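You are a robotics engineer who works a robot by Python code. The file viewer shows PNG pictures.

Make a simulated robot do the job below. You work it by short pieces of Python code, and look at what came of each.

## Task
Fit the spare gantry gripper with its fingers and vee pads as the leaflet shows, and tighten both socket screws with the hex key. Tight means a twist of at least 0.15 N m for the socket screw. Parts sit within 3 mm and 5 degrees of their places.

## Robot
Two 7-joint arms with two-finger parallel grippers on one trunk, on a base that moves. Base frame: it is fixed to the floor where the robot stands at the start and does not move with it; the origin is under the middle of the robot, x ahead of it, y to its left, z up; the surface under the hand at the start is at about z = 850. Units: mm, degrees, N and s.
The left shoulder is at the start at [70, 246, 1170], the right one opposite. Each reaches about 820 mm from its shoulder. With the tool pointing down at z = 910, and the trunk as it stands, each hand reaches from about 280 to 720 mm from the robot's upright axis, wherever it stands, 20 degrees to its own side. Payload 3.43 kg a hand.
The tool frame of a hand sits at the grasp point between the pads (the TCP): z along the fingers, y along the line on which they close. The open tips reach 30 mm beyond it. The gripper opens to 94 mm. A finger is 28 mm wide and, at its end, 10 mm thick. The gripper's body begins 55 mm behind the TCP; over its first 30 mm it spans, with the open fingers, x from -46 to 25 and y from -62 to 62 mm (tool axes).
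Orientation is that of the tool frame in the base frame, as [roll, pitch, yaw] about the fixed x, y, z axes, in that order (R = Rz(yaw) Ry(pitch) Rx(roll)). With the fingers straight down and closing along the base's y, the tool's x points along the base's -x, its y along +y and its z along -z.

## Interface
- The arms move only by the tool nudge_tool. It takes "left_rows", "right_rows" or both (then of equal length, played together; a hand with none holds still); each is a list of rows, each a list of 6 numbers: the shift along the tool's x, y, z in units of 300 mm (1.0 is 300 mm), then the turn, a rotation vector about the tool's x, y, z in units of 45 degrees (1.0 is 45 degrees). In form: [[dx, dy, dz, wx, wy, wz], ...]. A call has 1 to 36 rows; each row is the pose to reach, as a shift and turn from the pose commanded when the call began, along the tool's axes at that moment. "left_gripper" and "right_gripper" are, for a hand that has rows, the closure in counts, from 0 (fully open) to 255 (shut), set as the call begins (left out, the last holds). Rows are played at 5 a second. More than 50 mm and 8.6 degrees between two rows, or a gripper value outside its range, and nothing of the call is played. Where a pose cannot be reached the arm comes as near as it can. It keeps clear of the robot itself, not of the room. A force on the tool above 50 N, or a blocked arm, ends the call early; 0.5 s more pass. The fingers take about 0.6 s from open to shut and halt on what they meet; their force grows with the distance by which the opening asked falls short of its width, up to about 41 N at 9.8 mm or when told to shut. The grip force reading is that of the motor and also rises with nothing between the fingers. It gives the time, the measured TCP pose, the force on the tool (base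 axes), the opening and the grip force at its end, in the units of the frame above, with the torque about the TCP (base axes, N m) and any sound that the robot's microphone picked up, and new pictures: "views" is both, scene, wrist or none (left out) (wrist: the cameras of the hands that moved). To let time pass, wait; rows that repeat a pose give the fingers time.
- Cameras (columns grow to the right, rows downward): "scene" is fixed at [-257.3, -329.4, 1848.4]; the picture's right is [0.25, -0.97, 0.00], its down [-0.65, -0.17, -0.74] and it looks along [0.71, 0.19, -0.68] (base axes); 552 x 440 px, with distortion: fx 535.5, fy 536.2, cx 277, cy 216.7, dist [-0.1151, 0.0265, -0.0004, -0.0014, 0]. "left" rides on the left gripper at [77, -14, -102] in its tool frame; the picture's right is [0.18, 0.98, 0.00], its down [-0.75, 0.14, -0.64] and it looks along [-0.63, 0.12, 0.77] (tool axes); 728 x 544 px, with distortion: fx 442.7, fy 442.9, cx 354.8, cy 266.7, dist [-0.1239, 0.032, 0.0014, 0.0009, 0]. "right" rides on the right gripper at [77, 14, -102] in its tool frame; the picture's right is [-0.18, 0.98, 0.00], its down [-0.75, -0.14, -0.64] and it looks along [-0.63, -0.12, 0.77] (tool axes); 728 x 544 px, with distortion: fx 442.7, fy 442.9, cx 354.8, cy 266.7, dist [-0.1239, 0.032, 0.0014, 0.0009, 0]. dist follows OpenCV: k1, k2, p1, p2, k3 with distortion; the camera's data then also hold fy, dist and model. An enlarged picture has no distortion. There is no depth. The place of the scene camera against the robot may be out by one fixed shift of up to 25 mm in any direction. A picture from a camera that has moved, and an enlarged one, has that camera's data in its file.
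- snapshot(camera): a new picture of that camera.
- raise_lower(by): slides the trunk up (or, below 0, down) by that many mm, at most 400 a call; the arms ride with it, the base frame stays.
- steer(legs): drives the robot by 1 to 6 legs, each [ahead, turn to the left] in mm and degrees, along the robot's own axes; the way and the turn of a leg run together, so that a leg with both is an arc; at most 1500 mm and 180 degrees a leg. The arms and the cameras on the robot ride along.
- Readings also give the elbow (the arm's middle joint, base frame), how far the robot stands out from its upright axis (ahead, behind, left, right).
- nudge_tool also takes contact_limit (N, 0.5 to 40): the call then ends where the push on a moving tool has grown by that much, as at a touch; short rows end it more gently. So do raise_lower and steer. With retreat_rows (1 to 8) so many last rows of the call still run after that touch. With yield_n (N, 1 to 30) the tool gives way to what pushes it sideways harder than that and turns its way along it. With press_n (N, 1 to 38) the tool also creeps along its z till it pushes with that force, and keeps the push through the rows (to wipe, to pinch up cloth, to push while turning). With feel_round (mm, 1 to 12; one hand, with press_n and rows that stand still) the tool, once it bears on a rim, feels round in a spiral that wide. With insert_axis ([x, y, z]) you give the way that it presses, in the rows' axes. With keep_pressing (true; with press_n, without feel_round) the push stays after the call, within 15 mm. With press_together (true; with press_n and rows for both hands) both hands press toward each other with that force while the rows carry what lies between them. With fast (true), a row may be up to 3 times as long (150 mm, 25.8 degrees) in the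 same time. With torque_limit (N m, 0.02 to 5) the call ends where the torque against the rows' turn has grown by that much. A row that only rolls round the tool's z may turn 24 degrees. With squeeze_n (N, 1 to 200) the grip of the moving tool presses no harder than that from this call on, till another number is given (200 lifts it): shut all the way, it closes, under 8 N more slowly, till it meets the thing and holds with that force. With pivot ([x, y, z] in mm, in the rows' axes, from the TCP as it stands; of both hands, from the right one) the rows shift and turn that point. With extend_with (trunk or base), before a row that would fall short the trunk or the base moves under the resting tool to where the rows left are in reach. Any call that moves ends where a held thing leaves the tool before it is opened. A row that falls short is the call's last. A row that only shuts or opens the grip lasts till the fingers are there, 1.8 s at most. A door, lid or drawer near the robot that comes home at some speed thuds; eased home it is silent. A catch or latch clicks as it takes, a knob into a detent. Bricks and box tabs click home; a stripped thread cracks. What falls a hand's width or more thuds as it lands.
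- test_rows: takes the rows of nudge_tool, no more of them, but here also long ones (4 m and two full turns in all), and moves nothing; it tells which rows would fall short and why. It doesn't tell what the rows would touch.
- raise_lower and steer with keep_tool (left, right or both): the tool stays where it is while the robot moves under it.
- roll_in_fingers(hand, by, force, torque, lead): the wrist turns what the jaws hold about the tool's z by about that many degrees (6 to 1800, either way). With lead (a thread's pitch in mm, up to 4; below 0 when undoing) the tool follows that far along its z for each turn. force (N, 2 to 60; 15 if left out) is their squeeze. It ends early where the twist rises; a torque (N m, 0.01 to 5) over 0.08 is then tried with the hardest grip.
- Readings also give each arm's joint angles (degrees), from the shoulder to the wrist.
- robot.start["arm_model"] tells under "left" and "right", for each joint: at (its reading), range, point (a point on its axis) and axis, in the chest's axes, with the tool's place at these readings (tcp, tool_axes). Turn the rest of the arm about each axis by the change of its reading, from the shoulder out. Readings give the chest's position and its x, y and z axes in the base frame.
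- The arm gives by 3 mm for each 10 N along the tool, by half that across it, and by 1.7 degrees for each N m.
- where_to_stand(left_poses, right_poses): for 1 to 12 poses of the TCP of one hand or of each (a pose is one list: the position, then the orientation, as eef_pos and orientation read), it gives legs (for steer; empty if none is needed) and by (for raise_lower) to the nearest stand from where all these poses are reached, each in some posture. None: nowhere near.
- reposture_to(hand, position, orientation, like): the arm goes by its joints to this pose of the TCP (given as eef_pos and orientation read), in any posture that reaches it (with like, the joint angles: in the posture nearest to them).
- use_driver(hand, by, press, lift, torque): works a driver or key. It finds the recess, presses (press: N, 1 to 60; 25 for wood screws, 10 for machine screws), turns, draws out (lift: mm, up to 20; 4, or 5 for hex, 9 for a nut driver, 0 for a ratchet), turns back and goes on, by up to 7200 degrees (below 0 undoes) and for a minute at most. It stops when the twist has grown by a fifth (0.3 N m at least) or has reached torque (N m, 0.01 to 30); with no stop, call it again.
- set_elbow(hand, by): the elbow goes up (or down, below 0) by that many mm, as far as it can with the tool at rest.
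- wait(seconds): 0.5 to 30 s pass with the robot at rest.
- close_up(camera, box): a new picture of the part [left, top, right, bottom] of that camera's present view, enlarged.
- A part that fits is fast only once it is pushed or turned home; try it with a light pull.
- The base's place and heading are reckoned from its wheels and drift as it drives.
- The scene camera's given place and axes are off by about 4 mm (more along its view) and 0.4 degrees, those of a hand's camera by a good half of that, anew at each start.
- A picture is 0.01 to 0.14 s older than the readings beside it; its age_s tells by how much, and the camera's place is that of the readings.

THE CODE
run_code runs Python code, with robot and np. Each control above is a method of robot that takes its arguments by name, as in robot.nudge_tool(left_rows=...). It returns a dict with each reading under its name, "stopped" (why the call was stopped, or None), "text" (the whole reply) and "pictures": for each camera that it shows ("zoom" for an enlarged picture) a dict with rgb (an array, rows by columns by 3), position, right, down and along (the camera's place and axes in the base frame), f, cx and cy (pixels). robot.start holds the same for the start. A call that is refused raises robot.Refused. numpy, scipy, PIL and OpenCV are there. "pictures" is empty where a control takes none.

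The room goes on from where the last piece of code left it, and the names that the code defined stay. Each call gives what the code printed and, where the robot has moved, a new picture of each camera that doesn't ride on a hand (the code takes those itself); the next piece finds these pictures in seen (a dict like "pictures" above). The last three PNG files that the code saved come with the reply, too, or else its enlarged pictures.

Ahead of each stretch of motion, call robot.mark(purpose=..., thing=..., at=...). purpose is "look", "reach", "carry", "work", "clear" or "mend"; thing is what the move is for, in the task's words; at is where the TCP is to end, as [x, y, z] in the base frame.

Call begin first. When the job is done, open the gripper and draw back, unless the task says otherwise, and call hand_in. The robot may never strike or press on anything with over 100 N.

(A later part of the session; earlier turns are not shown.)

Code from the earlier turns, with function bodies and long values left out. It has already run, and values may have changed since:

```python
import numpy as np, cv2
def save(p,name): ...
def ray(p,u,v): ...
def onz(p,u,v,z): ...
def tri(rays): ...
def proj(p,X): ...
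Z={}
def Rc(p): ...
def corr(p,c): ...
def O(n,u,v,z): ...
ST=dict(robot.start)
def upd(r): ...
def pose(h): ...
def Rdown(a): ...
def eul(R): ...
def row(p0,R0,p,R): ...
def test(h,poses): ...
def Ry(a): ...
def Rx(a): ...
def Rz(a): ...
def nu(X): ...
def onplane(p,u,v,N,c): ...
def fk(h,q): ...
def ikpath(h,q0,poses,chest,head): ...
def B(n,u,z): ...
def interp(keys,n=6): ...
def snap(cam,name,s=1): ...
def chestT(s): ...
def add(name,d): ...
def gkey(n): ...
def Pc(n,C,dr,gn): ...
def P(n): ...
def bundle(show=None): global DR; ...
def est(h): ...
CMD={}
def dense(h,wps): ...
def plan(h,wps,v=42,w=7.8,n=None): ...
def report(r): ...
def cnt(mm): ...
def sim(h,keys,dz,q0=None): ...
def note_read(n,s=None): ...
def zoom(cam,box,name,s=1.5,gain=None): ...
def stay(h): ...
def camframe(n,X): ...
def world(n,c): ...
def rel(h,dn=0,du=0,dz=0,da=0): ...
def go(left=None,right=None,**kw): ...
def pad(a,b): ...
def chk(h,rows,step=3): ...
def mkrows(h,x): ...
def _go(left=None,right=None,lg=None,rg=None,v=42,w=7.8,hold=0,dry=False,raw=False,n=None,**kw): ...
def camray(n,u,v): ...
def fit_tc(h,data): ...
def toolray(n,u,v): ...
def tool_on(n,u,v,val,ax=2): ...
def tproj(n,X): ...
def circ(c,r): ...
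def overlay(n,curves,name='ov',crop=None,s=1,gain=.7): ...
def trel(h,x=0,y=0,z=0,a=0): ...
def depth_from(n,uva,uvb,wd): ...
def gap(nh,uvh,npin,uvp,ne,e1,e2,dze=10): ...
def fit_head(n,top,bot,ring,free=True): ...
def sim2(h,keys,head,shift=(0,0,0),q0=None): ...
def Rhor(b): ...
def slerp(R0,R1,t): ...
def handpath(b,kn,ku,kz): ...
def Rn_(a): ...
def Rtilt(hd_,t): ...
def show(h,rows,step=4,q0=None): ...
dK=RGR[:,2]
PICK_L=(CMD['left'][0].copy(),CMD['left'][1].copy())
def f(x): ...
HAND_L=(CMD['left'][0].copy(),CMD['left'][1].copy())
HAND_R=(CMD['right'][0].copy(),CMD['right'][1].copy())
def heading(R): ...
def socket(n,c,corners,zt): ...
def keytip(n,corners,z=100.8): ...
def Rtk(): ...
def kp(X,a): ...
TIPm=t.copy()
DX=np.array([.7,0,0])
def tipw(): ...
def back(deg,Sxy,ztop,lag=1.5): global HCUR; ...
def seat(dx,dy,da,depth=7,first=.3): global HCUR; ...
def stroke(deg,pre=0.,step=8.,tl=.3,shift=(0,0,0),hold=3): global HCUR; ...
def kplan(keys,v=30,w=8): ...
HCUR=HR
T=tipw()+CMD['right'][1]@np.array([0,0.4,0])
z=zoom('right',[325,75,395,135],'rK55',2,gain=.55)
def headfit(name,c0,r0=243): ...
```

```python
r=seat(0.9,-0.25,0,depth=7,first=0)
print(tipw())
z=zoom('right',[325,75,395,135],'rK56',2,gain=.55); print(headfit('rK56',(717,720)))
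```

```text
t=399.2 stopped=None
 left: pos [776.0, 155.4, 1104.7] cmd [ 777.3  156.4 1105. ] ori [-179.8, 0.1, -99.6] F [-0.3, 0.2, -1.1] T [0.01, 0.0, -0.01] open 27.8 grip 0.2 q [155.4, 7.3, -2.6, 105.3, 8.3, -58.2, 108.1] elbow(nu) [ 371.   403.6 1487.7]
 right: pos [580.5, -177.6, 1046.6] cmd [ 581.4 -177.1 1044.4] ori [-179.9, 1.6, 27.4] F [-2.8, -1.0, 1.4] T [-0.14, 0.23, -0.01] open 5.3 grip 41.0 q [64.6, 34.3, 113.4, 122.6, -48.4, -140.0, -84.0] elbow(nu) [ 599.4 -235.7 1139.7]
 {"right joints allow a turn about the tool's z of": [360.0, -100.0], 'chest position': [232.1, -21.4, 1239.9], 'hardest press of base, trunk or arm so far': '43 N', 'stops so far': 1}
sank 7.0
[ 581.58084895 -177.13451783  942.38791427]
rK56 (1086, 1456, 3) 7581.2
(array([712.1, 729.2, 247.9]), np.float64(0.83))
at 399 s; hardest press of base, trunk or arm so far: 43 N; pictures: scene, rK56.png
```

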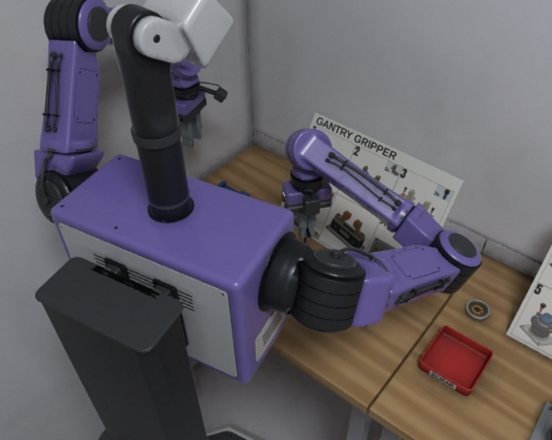

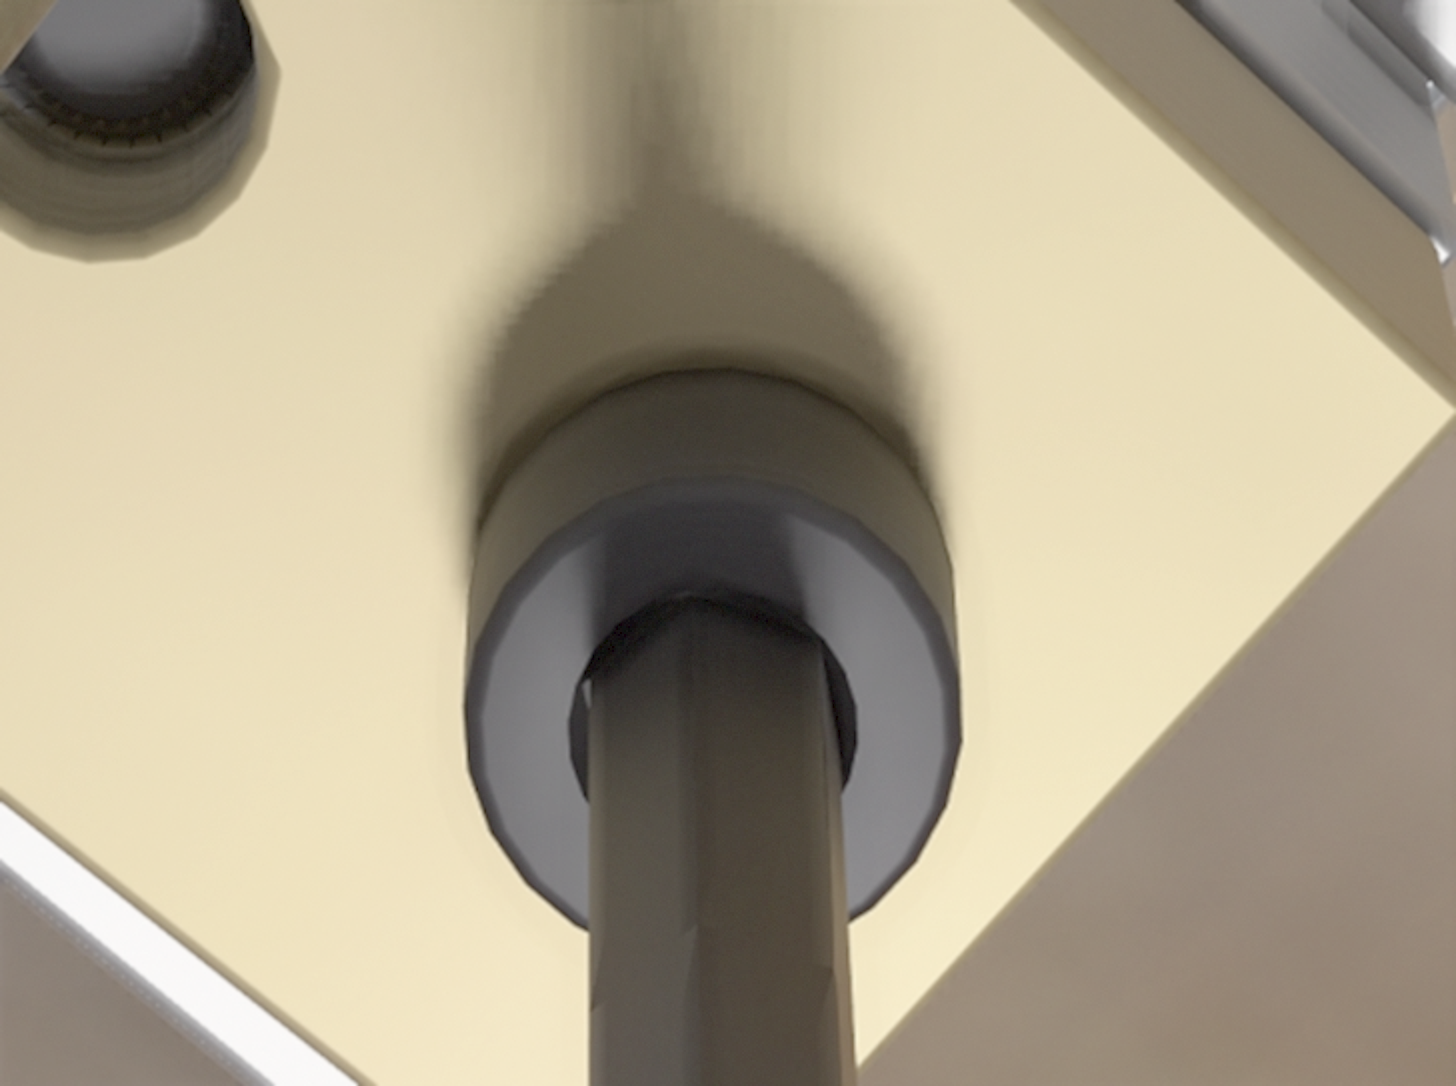

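```python
robot.mark(purpose='work',thing='right socket screw (turn with hex key)',at=CMD['right'][0].round().tolist())
r=stroke(204,step=6,tl=.12,shift=(-0.9,-0.3,0.3),hold=2)
z=zoom('right',[325,75,395,135],'rK57',2,gain=.55)
```

```text
t=401.9 stopped=stopped in row 9 (right hand): the torque grew by the amount asked; the commanded pose is now the measured one
 left: pos [776.3, 155.9, 1104.4] cmd [ 777.3  156.4 1105. ] ori [-179.8, 0.0, -99.6] F [0.4, -0.1, -0.1] T [-0.03, 0.01, -0.01] open 27.8 grip 0.1 q [155.5, 7.3, -2.6, 105.3, 8.3, -58.2, 108.1] elbow(nu) [ 372.9  401.3 1485.3]
 right: pos [580.5, -177.7, 1046.5] cmd [ 580.5 -177.7 1046.5] ori [-179.5, 1.9, -19.2] F [-0.1, -0.1, 0.9] T [-0.01, 0.02, -0.03] open 5.3 grip 41.5 q [71.9, 37.6, 106.7, 123.0, -52.1, -127.2, -45.7] elbow(nu) [ 601.1 -248.6 1169.7]
 {"right joints allow a turn about the tool's z of": [320.0, -150.0], 'chest position': [232.5, -21.0, 1239.7], 'hardest press of base, trunk or arm so far': '43 N', 'stops so far': 1, 'stopped in row 9 (right hand)': 'the torque grew by the amount asked; the commanded pose is now the measured one'}
turned 46.5
heading 160.8
rK57 (1086, 1456, 3) 7581.2
at 402 s; hardest press of base, trunk or arm so far: 43 N; pictures: scene, rK57.png
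```

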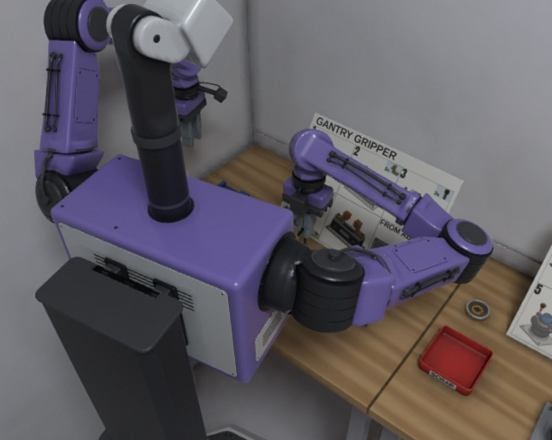

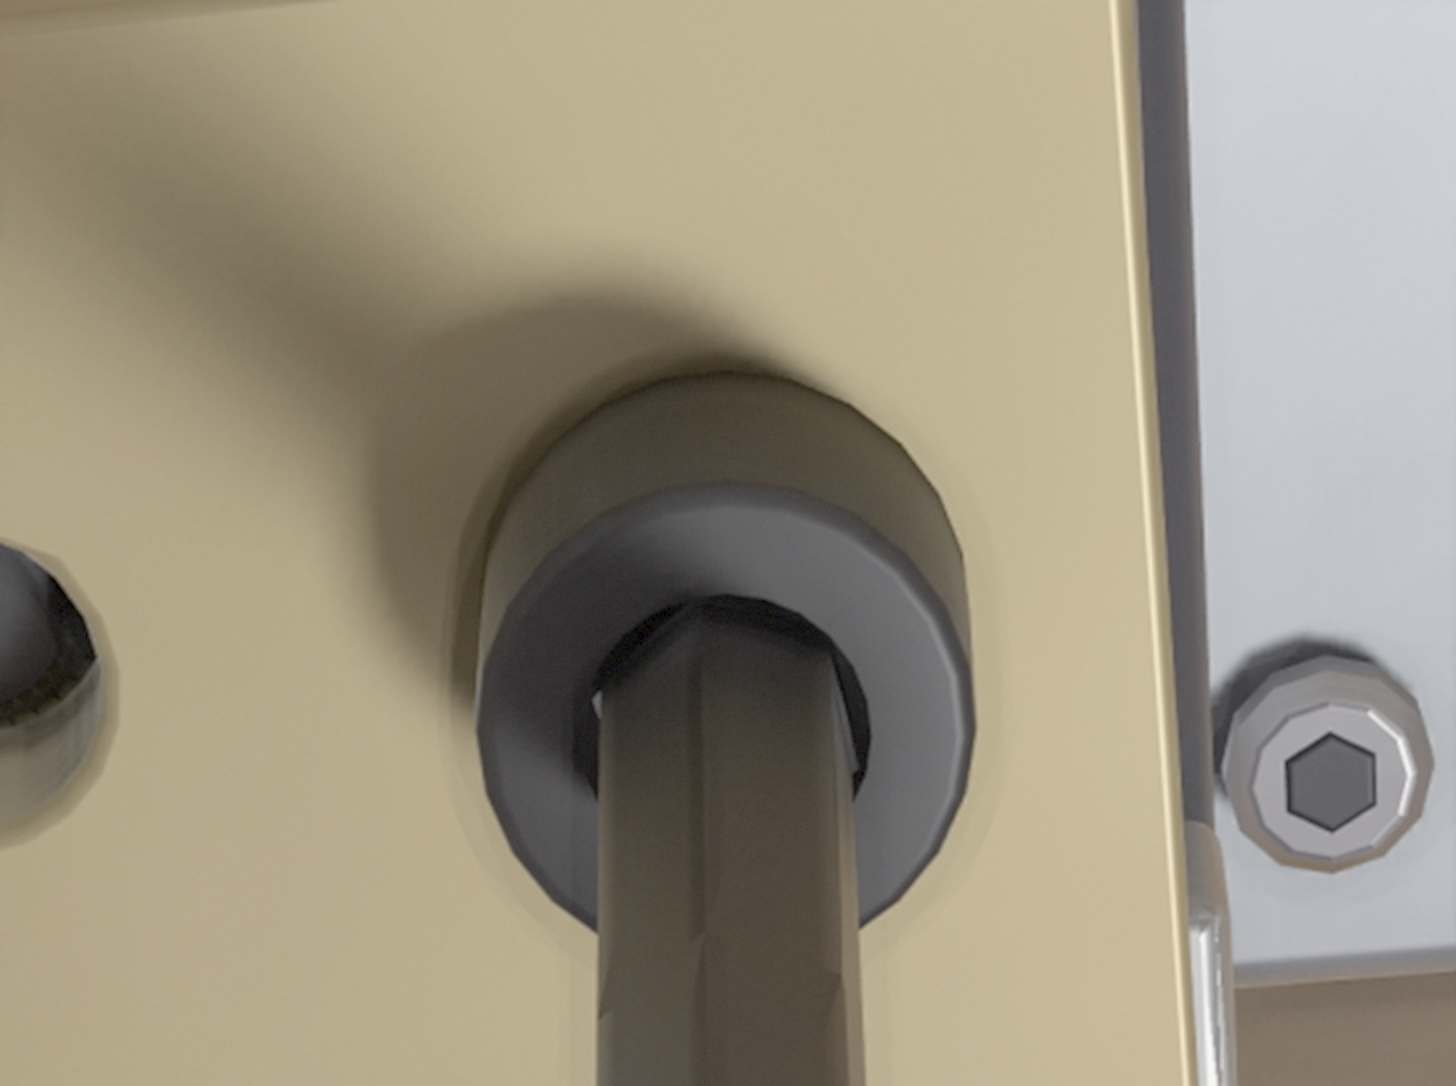

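```python
r=stroke(170,step=5,tl=.14,hold=2)
z=zoom('right',[325,75,395,135],'rK58',2,gain=.55)
```

```text
t=402.9 stopped=stopped in row 3 (right hand): the torque grew by the amount asked; the commanded pose is now the measured one
 left: pos [776.4, 155.9, 1104.4] cmd [ 777.3  156.4 1105. ] ori [-179.8, 0.0, -99.6] F [-0.3, 0.2, 0.3] T [-0.01, -0.04, -0.01] open 27.8 grip 0.1 q [155.5, 7.3, -2.6, 105.3, 8.3, -58.2, 108.1] elbow(nu) [ 372.9  401.3 1485.3]
 right: pos [580.6, -177.8, 1046.5] cmd [ 580.6 -177.8 1046.5] ori [-179.3, 1.9, -26.9] F [-0.2, -0.1, -0.1] T [0.0, 0.01, -0.04] open 5.3 grip 40.7 q [73.9, 38.3, 104.9, 123.2, -52.8, -124.3, -39.7] elbow(nu) [ 604.6 -252.9 1178.3]
 {"right joints allow a turn about the tool's z of": [310.0, -150.0], 'chest position': [232.5, -21.0, 1239.7], 'hardest press of base, trunk or arm so far': '43 N', 'stops so far': 1, 'stopped in row 3 (right hand)': 'the torque grew by the amount asked; the commanded pose is now the measured one'}
turned 7.7
heading 153.1
rK58 (1086, 1456, 3) 7581.2
at 403 s; hardest press of base, trunk or arm so far: 43 N; pictures: scene, rK58.png
```

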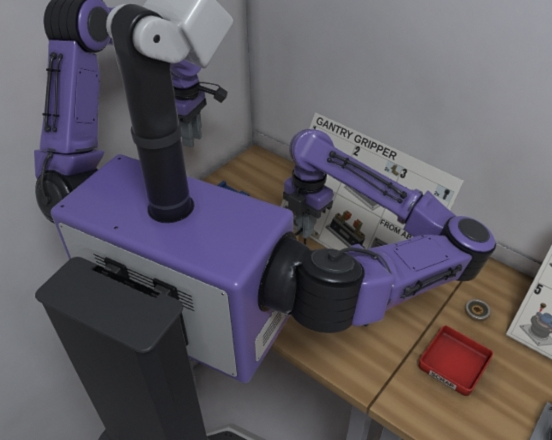

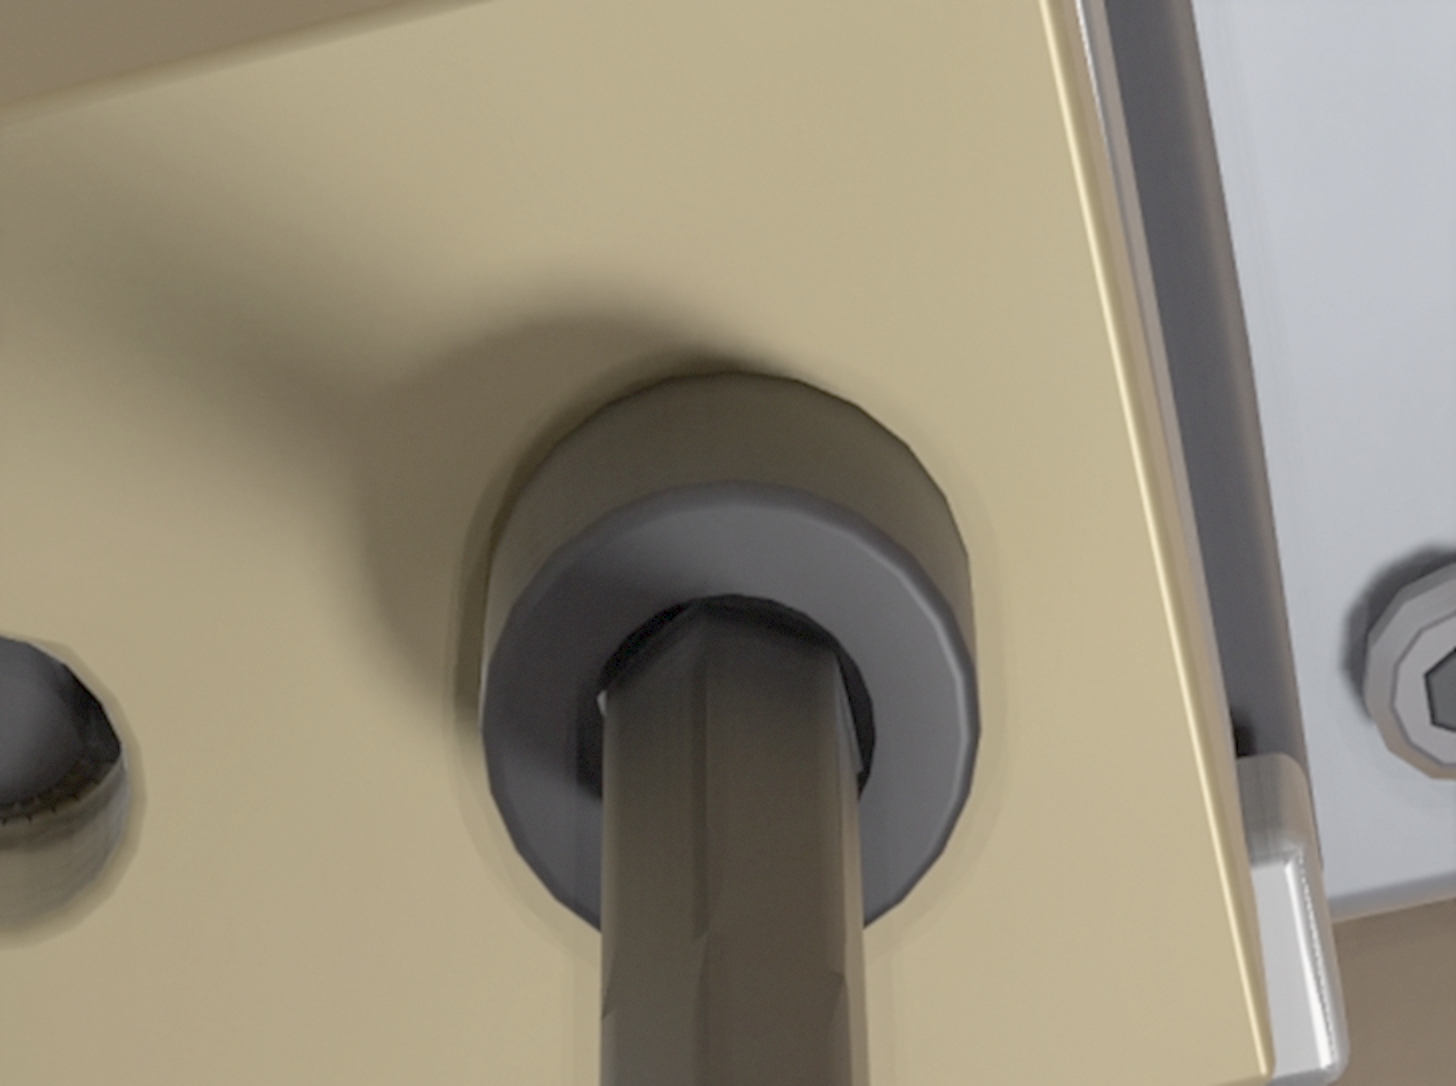

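```python
r=stroke(24,step=1.5,tl=.28,hold=4)
print(r['text'][-900:])
z=zoom('right',[325,75,395,135],'rK59',2,gain=.55)
```

```text
t=407.8 stopped=None
 left: pos [776.5, 155.8, 1104.5] cmd [ 777.3  156.4 1105. ] ori [-179.8, 0.0, -99.6] F [-0.4, 0.1, 0.5] T [0.0, -0.01, -0.01] open 27.8 grip 0.1 q [155.6, 7.3, -2.6, 105.2, 8.4, -58.5, 108.1] elbow(nu) [ 371.8  403.  1485.2]
 right: pos [580.9, -177.8, 1046.5] cmd [ 580.7 -177.3 1044.5] ori [-179.6, 2.2, -50.8] F [-0.3, -1.1, -0.3] T [-0.01, -0.02, 0.18] open 5.4 grip 40.9 q [77.2, 39.4, 102.0, 123.5, -53.7, -119.8, -18.4] elbow(nu) [ 603.8 -258.  1191.9]
 {'left_mean force': [0.32, -0.32, 0.07], 'right_mean force': [-0.18, -0.54, 0.53], "right joints allow a turn about the tool's z of": [290.0, -180.0], 'chest position': [232.0, -19.7, 1237.7], 'hardest press of base, trunk or arm so far': '43 N', 'stops so far': 1}
heading 129.1

left_torque: [0.0, -0.01, -0.01]
left_opening: 27.8
left_grip_force: 0.1
left_joint angles: [155.6, 7.3, -2.6, 105.2, 8.4, -58.5, 108.1]
left_elbow: [506.6, 209.9, 1485.2]
right_eef_pos: [580.9, -177.8, 1046.5]
right_orientation: [-179.6, 2.2, -50.8]
right_wrist_force: [-0.3, -1.1, -0.3]
right_mean force: [-0.18, -0.54, 0.53]
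right_torque: [-0.01, -0.02, 0.18]
right_opening: 5.4
right_grip_force: 40.9
right_joint angles: [77.2, 39.4, 102.0, 123.5, -53.7, -119.8, -18.4]
right_elbow: [439.9, -487.5, 1191.9]
right joints allow a turn about the tool's z of: [290.0, -180.0]
trunk travel left (down, up): [-819.0, 21.0]
robot x, y, heading: [230.6, -20.5, -12.9]
stands out: [541.0, 272.0, 346.0, 475.0]
chest position: [232.0, -19.7, 1237.7]
chest axes: [[0.9751, -0.2216, -0.0001], [0.2216, 0.9751, -0.0001], [0.0002, 0.0001, 1.0]]
hardest press of base, trunk or arm so far: 43 N
stops so far: 1
rK59 (1086, 1456, 3) 7581.2
at 408 s; hardest press of base, trunk or arm so far: 43 N; pictures: scene, rK59.png
```

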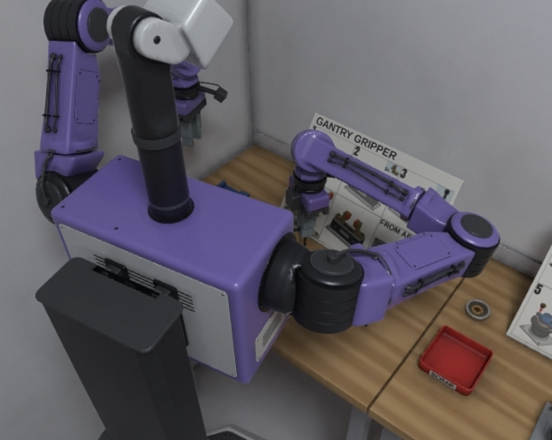

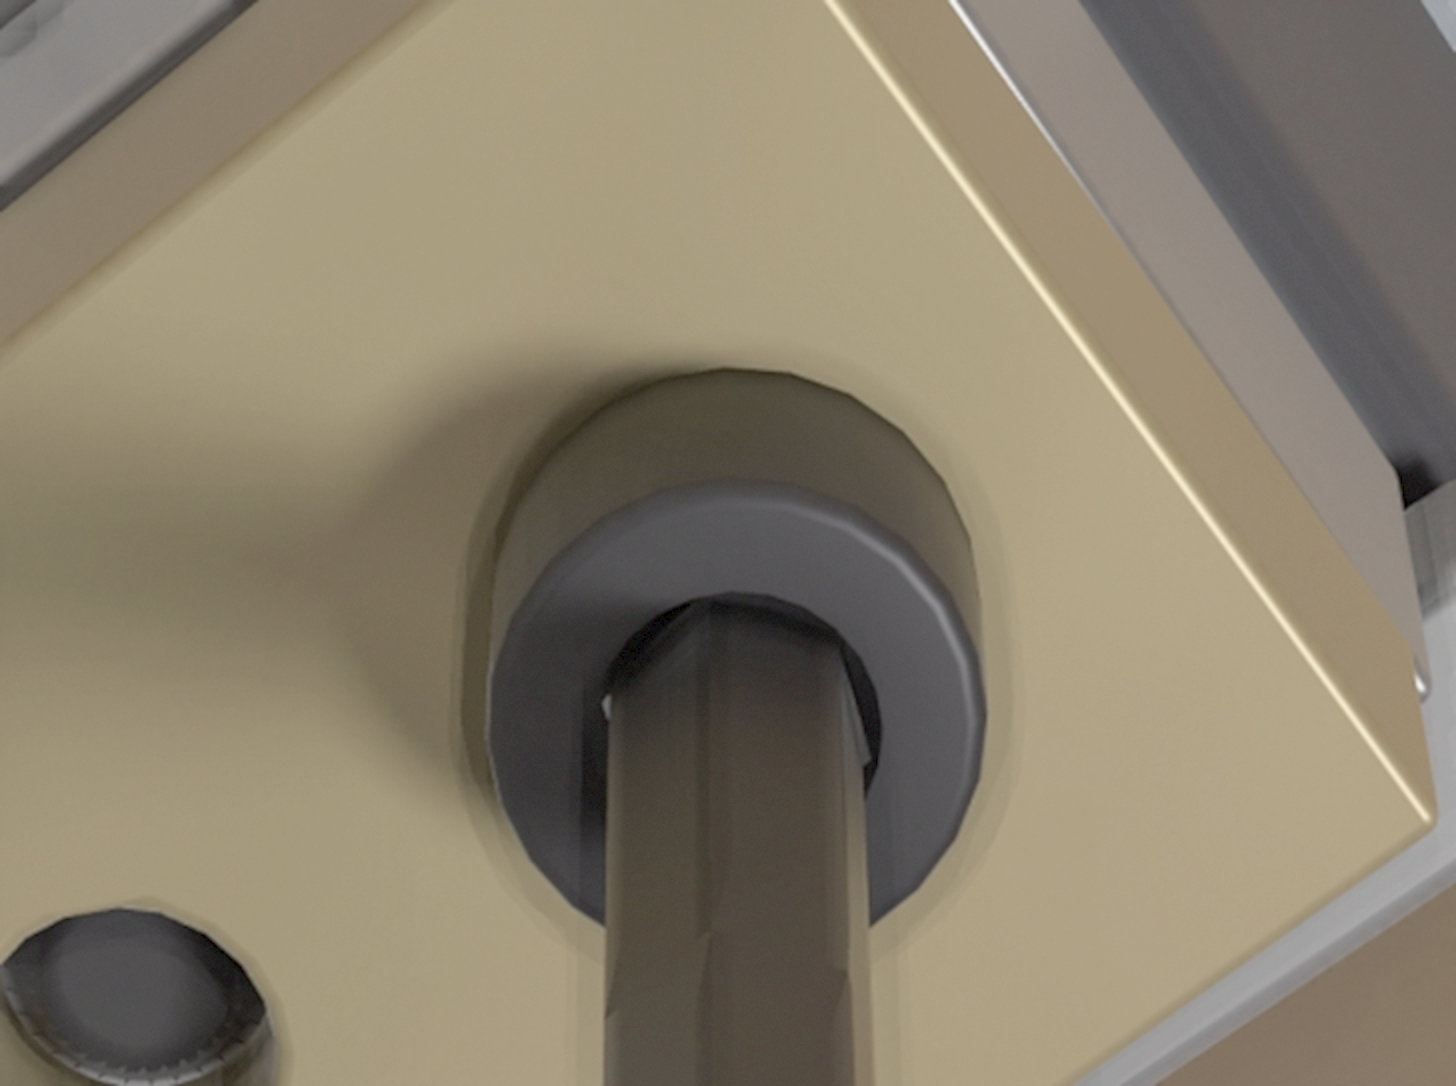

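```python
r=stroke(18,step=2,tl=.16,hold=4)
z=zoom('right',[325,75,395,135],'rK60',2,gain=.55)
```

```text
t=413.3 stopped=None
 left: pos [776.3, 155.7, 1104.5] cmd [ 777.3  156.4 1105. ] ori [-179.8, 0.0, -99.6] F [0.3, -0.3, 0.4] T [-0.01, -0.01, 0.02] open 27.8 grip 0.1 q [155.6, 7.3, -2.6, 105.2, 8.3, -58.4, 108.1] elbow(nu) [ 371.   403.1 1488. ]
 right: pos [580.3, -178.7, 1045.5] cmd [ 580.7 -177.3 1044.4] ori [-179.6, 2.2, -69.0] F [-0.3, 0.4, 0.4] T [0.01, -0.11, 0.18] open 5.4 grip 41.0 q [79.8, 40.1, 99.4, 123.9, -54.8, -116.3, -2.0] elbow(nu) [ 604.2 -257.5 1199.4]
 {'left_mean force': [0.0, 0.24, 0.14], 'right_mean force': [-0.23, -0.27, 0.03], "right joints allow a turn about the tool's z of": [270.0, -200.0], 'chest position': [231.9, -19.9, 1238.2], 'hardest press of base, trunk or arm so far': '43 N', 'stops so far': 1}
heading 111.1
rK60 (1086, 1456, 3) 7581.2
at 413 s; hardest press of base, trunk or arm so far: 43 N; pictures: scene, rK60.png
```

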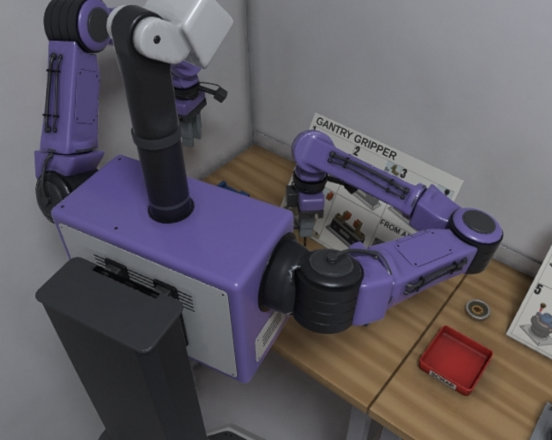

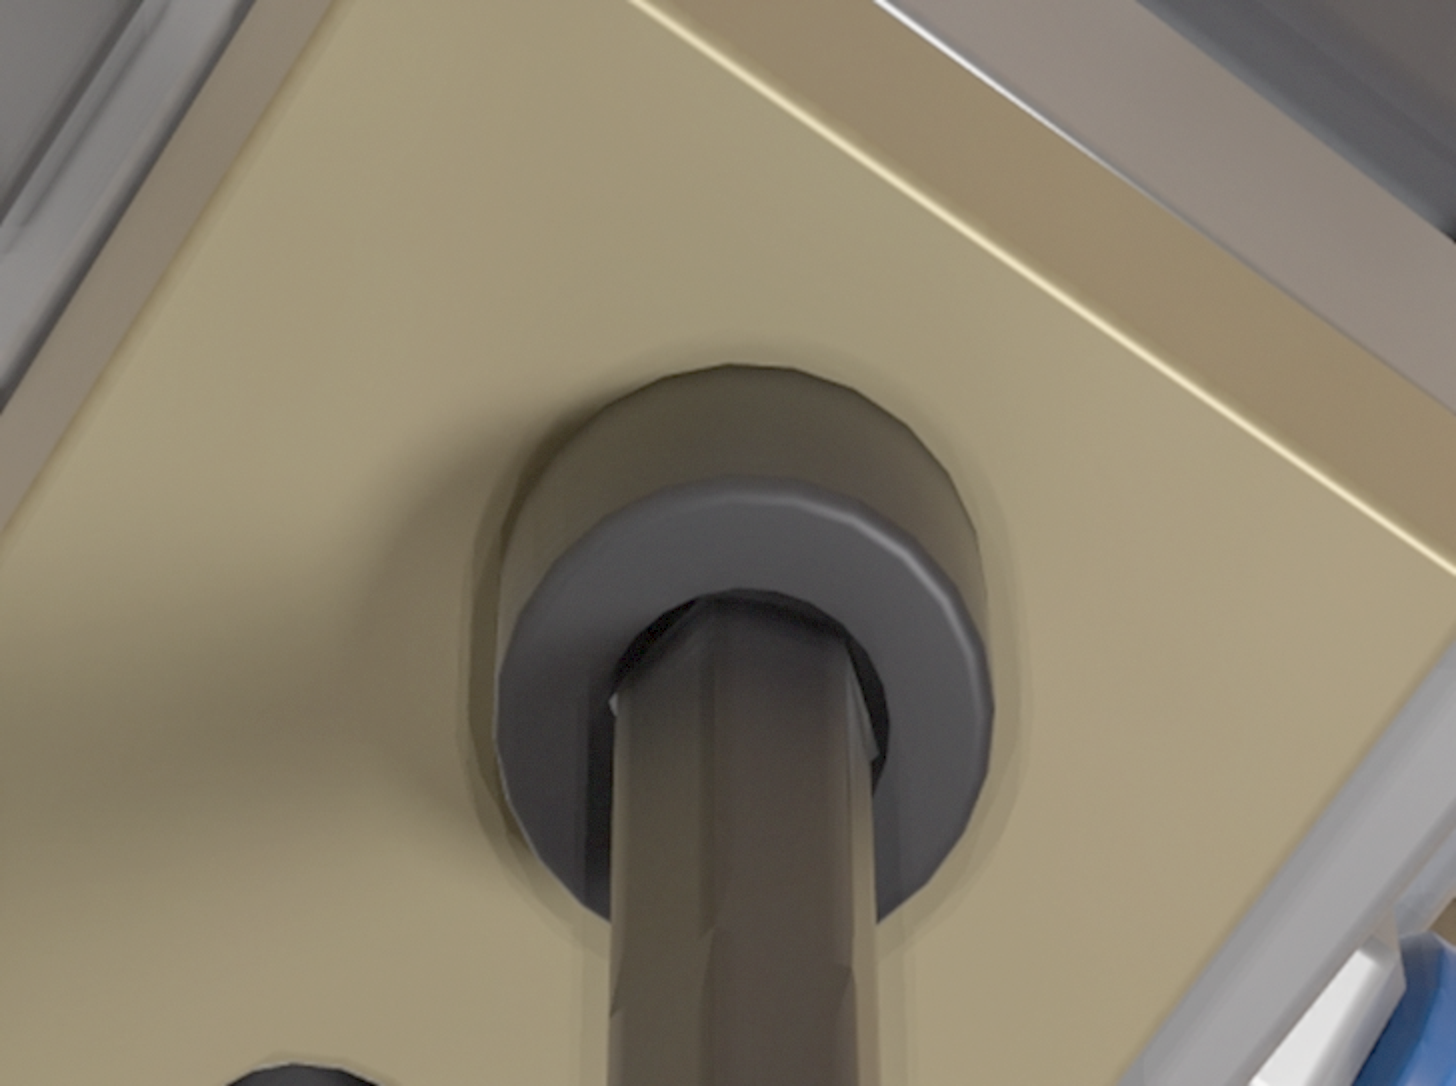

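```python
r=stroke(18,step=1.5,tl=.15,hold=0)
z=zoom('right',[325,75,395,135],'rK61',2,gain=.55)
```

```text
t=414.3 stopped=stopped in row 3 (right hand): the torque grew by the amount asked; the commanded pose is now the measured one
 left: pos [776.4, 155.8, 1104.4] cmd [ 777.3  156.4 1105. ] ori [-179.8, 0.0, -99.6] F [0.7, -0.4, -0.2] T [0.04, 0.05, 0.01] open 27.8 grip 0.0 q [155.6, 7.3, -2.6, 105.2, 8.3, -58.4, 108.1] elbow(nu) [ 371.   403.1 1488. ]
 right: pos [580.2, -178.8, 1045.5] cmd [ 580.2 -178.8 1045.5] ori [-179.5, 2.4, -70.5] F [-0.6, 0.4, -0.3] T [0.0, -0.01, 0.1] open 5.4 grip 41.0 q [80.3, 40.3, 99.0, 124.0, -55.1, -115.6, -0.7] elbow(nu) [ 607.8 -257.7 1202.2]
 {"right joints allow a turn about the tool's z of": [270.0, -200.0], 'chest position': [232.0, -19.8, 1238.1], 'hardest press of base, trunk or arm so far': '43 N', 'stops so far': 1, 'stopped in row 3 (right hand)': 'the torque grew by the amount asked; the commanded pose is now the measured one'}
turned 1.6
heading 109.5
rK61 (1086, 1456, 3) 7581.2
at 414 s; hardest press of base, trunk or arm so far: 43 N; pictures: scene, rK61.png
```

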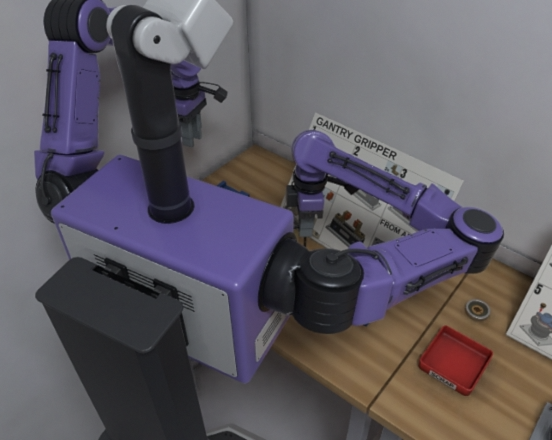

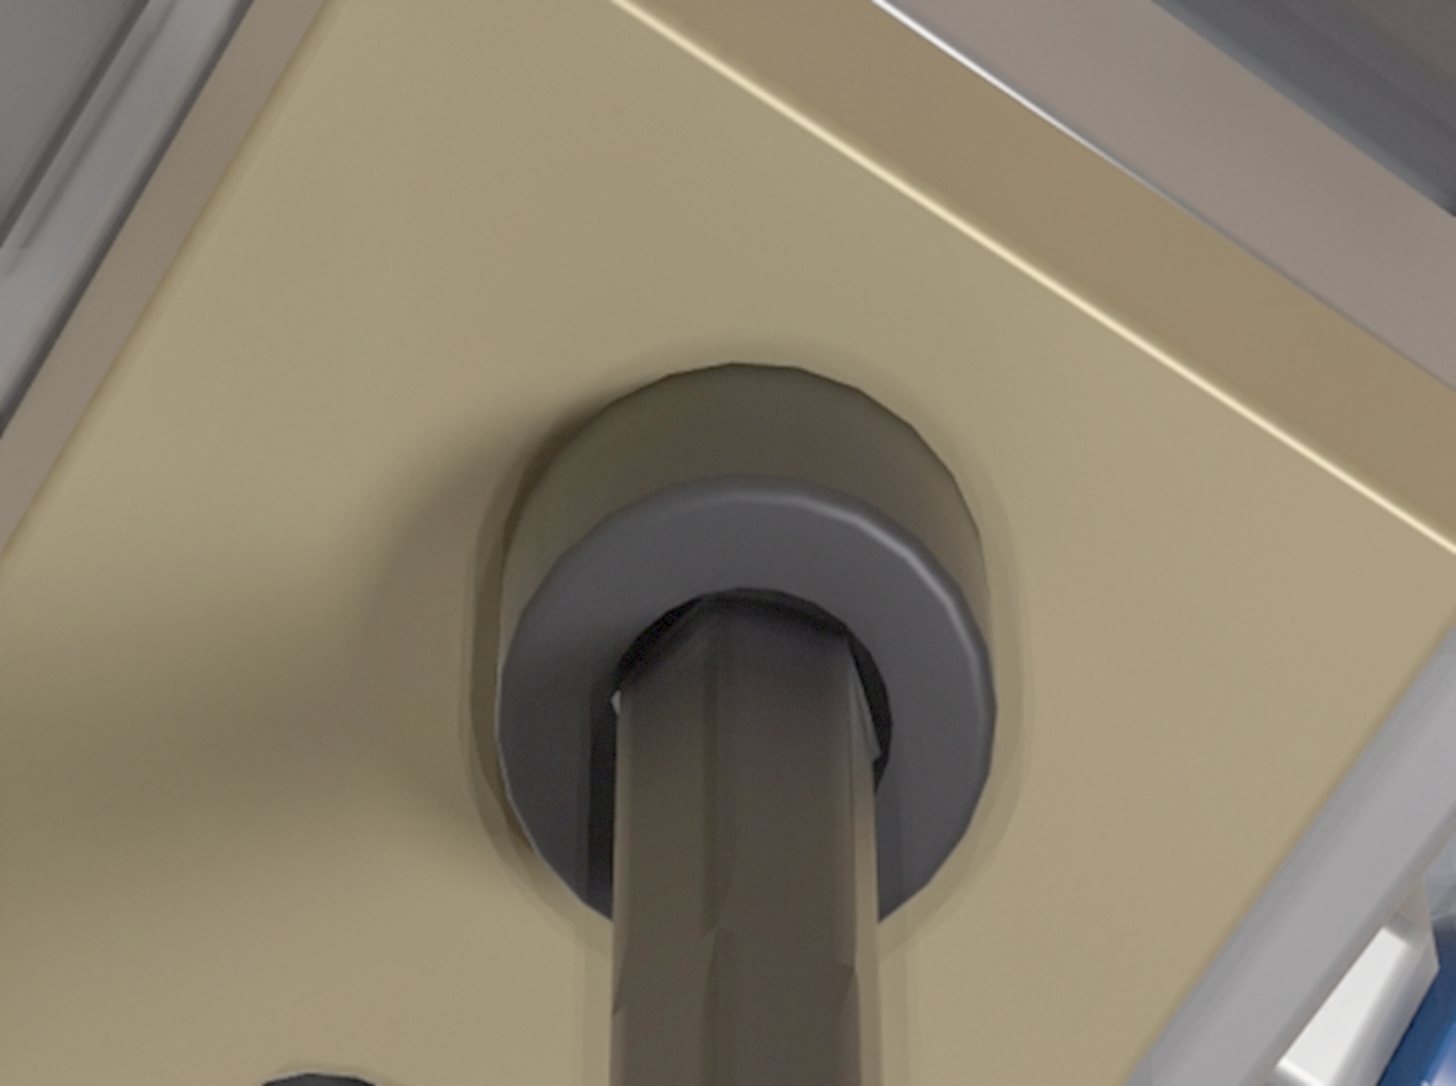

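```python
np.set_printoptions(suppress=True,precision=3)
print('TIPm',TIPm,'DX',DX); print('HAND_L',HAND_L,nu(HAND_L[0])); print('HAND_R',HAND_R,nu(HAND_R[0])); print('PICK_L',PICK_L,nu(PICK_L[0])); print(dK)
print([k for k in Z])
```

```text
TIPm [  2.536   0.076 102.   ] DX [0.7 0.  0. ]
HAND_L (array([ 724.768,   77.419, 1101.4  ]), array([[-0.167, -0.986,  0.   ],
       [-0.986,  0.167,  0.   ],
       [-0.   ,  0.   , -1.   ]])) [ 625.5  374.3 1101.4]
HAND_R (array([ 712.408,   16.542, 1080.66 ]), array([[-0.985,  0.   ,  0.17 ],
       [ 0.17 ,  0.   ,  0.985],
       [ 0.   ,  1.   ,  0.   ]])) [ 639.8  313.8 1080.7]
PICK_L (array([837.605, 125.543, 887.3  ]), array([[-0.416, -0.909,  0.   ],
       [-0.909,  0.416,  0.   ],
       [-0.   ,  0.   , -1.   ]])) [707.7 465.3 887.3]
[0.17  0.985 0.   ]
['rF', 'rS', 'lP', 'sF', 'sB', 'sP', 'lB', 'rB', 'rB2', 's0', 'sFar', 'lK', 'sU', 'l0', 'r0', 'lW', 'rW', 'sL2', 'sL3', 'sL5', 'l1', 'r1', 'lF1', 'lK1', 'rS1', 'l2', 'r2', 'lF2', 'rF2', 'rB3', 'rS2', 'lK2', 'sH', 'l3', 'r3', 'lF3', 'rF3', 'r4', 'rJ4', 'rJ4b', 'rJ5', 'rJ6', 'l7', 'r7', 'lJ7', 'rS7', 'rB7', 'lJ8', 'lJ9', 'rT1', 'rT2', 'l10', 'rS10', 'rS11', 'r12', 'rS12', 'rS13', 'r14', 'rS14', 'rS14b', 'rS15', 'rS15b', 'rS16', 'rS17', 'r18', 'rS18', 'rP18', 'rR18', 'rP18b', 'rS19', 'rS19b', 'rS20', 'rS20b', 'sBase', 'lK20', 'lP20', 'rS21', 'rS22', 'lK22', 'rS23', 'l24', 'lK24', 'lK25', 'r26', 'lK26', 'rK26', 'sK26', 'lK27', 'rK27', 'sK27', 'lK28', 'rK29', 'lK30', 'r31', 'rK31', 'sK31', 'r32', 'rK32', 'sA32', 'rK33', 'rK34', 'rK35', 'rK36', 'rK37', 'rK38', 'rK39', 'rK40', 'rK41', 'rK42', 'rK43', 'rK44', 'rK45', 'rK46', 'rK47', 'rK48', 'rK49', 'rK50', 'rK51', 'rK52', 'rK53', 'rK54', 'rK55', 'rK56', 'rK57', 'rK58', 'rK59', 'rK60', 'rK61']
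at 414 s; hardest press of base, trunk or arm so far: 43 N; pictures: none, as the robot has not moved
```

```python
p,R=CMD['right']
R2=HAND_R[1]@Rtk().T
kpt=HAND_R[0]+HAND_R[1]@np.array([0.3,0,62]); p2=kpt-R2@np.array([1.9,0,62]); HR2=(p2,R2); print(p2,nu(p2))
Rb=Rz(2)@R
w1=[(p,Rz(1)@R),(p+[0,0,1],Rb),(p+[0,0,5],Rb),(p+[0,0,12],Rb)]
old=CMD['right']; CMD['right']=w1[-1]
rest=plan('right',[(p+[0,0,45],Rb),(B(603,105,1120),slerp(R2,Rb,.88)),(B(618,215,1112),slerp(R2,Rb,.42)),HR2],v=36,w=7.5)
CMD['right']=old
rowsR=w1+rest; print(len(rowsR))
q=show('right',rowsR,2)
for k in rowsR[::2]: print('tip',nu(k[0]+k[1]@[3,0,102]),'cam',nu(k[0]+k[1]@[77,14,-102]))
go(right=rowsR,raw=True,dry=True);
```

```text
[ 712.112   16.564 1080.66 ] [ 639.5  313.7 1080.7]
26
   [ 601.5   82.6 1045.4] [  80.   40.   99.  124.  -55. -116.   -2.] 0.0 elbow [ 606.  -255.6 1202. ] wrist [ 605.7   78.6 1235.3]
   [ 601.5   82.6 1056.4] [  82.   40.   99.  124.  -53. -117.   -2.] 0.0 elbow [ 607.  -255.1 1209.1] wrist [ 605.7   78.6 1246.3]
   [ 601.6   83.1 1094.8] [  88.   39.  100.  122.  -44. -119.    1.] 0.0 elbow [ 609.  -254.1 1233.6] wrist [ 610.1   77.8 1284.6]
   [ 602.9  104.4 1120. ] [  90.   37.  102.  114.  -34. -116.    5.] 0.0 elbow [ 613.3 -242.5 1242.1] wrist [ 644.3   86.1 1304.5]
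   [ 605.2  127.  1119.5] [  87.   35.  102.  108.  -31. -111.    7.] 0.0 elbow [ 616.1 -233.8 1230.4] wrist [ 675.2   90.9 1292.4]
   [ 608.3  151.9 1118.1] [  83.   33.  103.  103.  -29. -104.   10.] 0.0 elbow [ 617.7 -225.7 1215.3] wrist [ 700.9   94.4 1273.7]
   [ 612.   177.8 1116. ] [ 79.  32. 104.  99. -27. -96.  12.] 0.0 elbow [ 617.5 -218.9 1197.5] wrist [ 719.9   96.7 1249.7]
   [ 616.   203.6 1113.3] [ 75.  31. 105.  96. -27. -87.  14.] 0.0 elbow [ 615.2 -214.  1177.9] wrist [ 730.9   98.1 1221.9]
   [ 620.4  228.4 1109.9] [ 70.  30. 106.  95. -27. -77.  15.] 0.0 elbow [ 610.5 -211.2 1157. ] wrist [ 733.4   99.4 1191.8]
   [ 625.3  252.9 1103.9] [ 65.  29. 107.  94. -29. -65.  16.] 0.0 elbow [ 603.5 -208.4 1134.8] wrist [ 727.6  102.6 1159.2]
   [ 630.6  277.3 1095.6] [ 60.  28. 108.  94. -30. -52.  17.] 0.0 elbow [ 594.3 -203.8 1111.6] wrist [ 714.4  109.5 1126.1]
   [ 636.4  301.6 1085.9] [ 55.  25. 109.  95. -32. -39.  16.] 0.0 elbow [ 583.  -195.6 1088.1] wrist [ 694.8  121.  1094.9]
   [ 639.5  313.7 1080.7] [ 52.  24. 109.  94. -33. -32.  16.] 0.0 elbow [ 576.4 -189.6 1076.2] wrist [ 683.   128.8 1080.7]
tip [601.4  82.7 942.4] cam [ 648.6   16.4 1144. ]
tip [601.4  82.7 947.4] cam [ 649.7   17.2 1149. ]
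tip [601.4  82.7 968.3] cam [ 649.7   17.2 1169.9]
tip [ 590.4   95.7 1011.1] cam [ 654.1   18.4 1204.1]
tip [ 575.2  127.2 1022.7] cam [ 658.5   28.9 1197.9]
tip [ 563.4  161.5 1029.2] cam [ 658.9   40.6 1182.6]
tip [ 555.8  199.2 1037.8] cam [ 655.4   55.3 1166.9]
tip [ 553.   238.3 1048.1] cam [ 648.3   72.5 1151.6]
tip [ 555.2  276.8 1059.3] cam [ 638.1   91.8 1138. ]
tip [ 562.6  313.7 1069.3] cam [ 625.8  113.4 1125.3]
tip [ 575.1  349.1 1076.3] cam [ 612.6  138.1 1113.2]
tip [ 592.2  382.2 1080.1] cam [ 599.6  166.  1102.7]
tip [ 609.5  407.5 1080.8] cam [ 589.7  191.5 1095.8]
26 rows: every row is in reach
at 414 s; hardest press of base, trunk or arm so far: 43 N; pictures: scene
```

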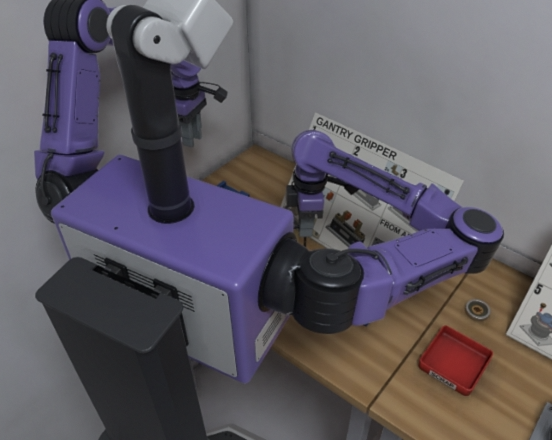

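```python
robot.mark(purpose='carry',thing='hex key (back to its rest, by way of the left hand)',at=HR2[0].round().tolist())
pl=plan('left',[(HAND_L[0]+75*dK,HAND_L[1])],v=8)
rowsL=[CMD['left']]*(len(rowsR)-len(pl))+pl
print(len(rowsL),len(rowsR))
r=go(left=rowsL,right=rowsR,raw=True,hold=1)
snap('left','l62'); snap('right','r62')
z=zoom('left',[260,60,460,260],'lK62',1)
```

```text
26 26
t=419.9 stopped=None
 left: pos [735.6, 151.3, 1101.5] cmd [ 737.5  151.3 1101.4] ori [-179.8, 0.0, -99.6] F [0.0, 0.2, 0.6] T [0.03, -0.02, -0.03] open 27.8 grip 0.0 q [161.3, 5.7, -2.4, 114.8, 7.9, -54.0, 107.9] elbow(nu) [ 345.3  389.8 1501.7]
 right: pos [711.3, 15.5, 1086.6] cmd [ 712.1   16.6 1080.7] ori [89.2, 0.0, 168.7] F [0.2, -0.4, -0.6] T [0.01, -0.01, 0.02] open 5.3 grip 40.9 q [52.4, 24.1, 108.9, 94.9, -31.2, -32.3, 15.2] elbow(nu) [ 580.8 -190.5 1075.7]
 {"left joints allow a turn about the tool's z of": [340.0, -90.0], "right joints allow a turn about the tool's z of": [220.0, -210.0], 'chest position': [232.1, -19.7, 1238.2], 'hardest press of base, trunk or arm so far': '43 N', 'stops so far': 1}
lK62 (543, 728, 3) 1157.9
at 420 s; hardest press of base, trunk or arm so far: 43 N; pictures: scene, l62.png, r62.png, lK62.png
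```

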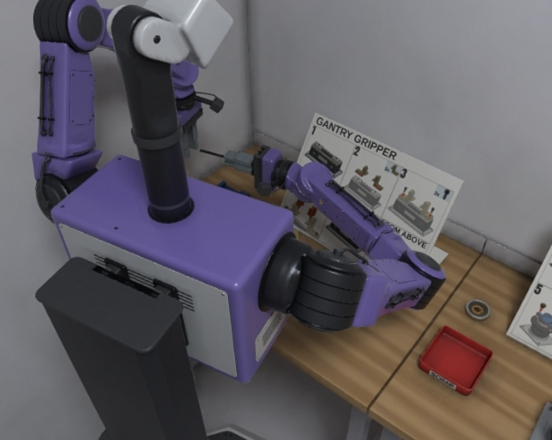

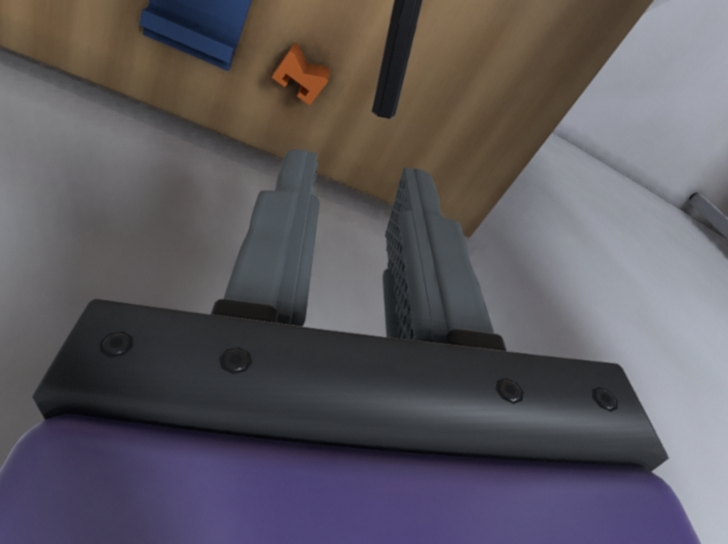

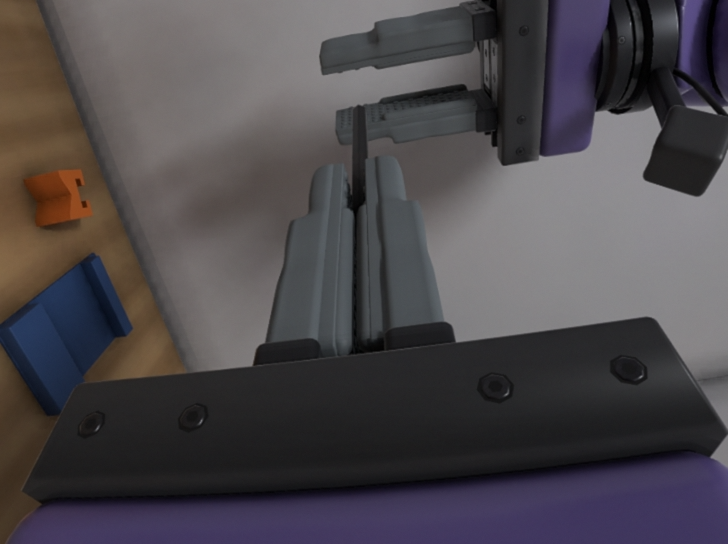

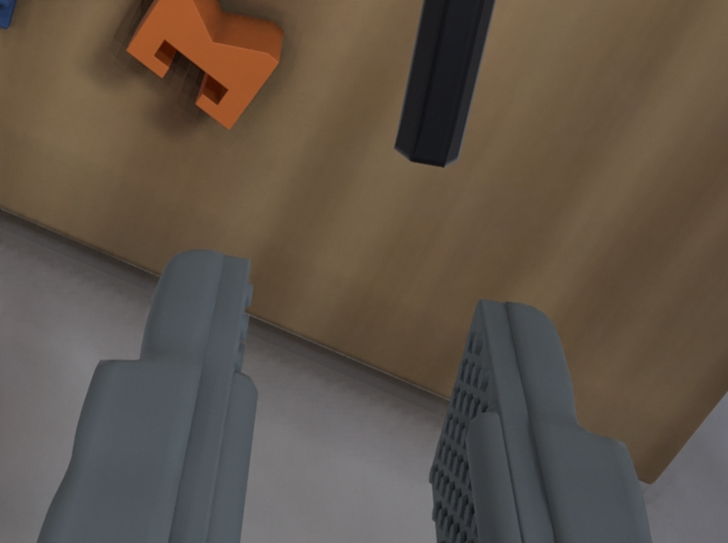

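```python
z=zoom('left',[345,20,435,130],'lK63',2,gain=.6)
z=zoom('right',[300,20,420,160],'rK63',2,gain=.7)
for n in ['lK28','lK30']: print(n,Z[n]['rgb'].shape)
print(est('right')[2],est('left')[2])
```

```text
lK63 (1086, 1456, 3) 4020.2
rK63 (1086, 1456, 3) 3202.2
lK28 (814, 1092, 3)
lK30 (814, 1092, 3)
[ 710.854   15.847 1086.66 ] [ 735.587  151.298 1102.085]
at 420 s; hardest press of base, trunk or arm so far: 43 N; pictures: lK63.png, rK63.png
```

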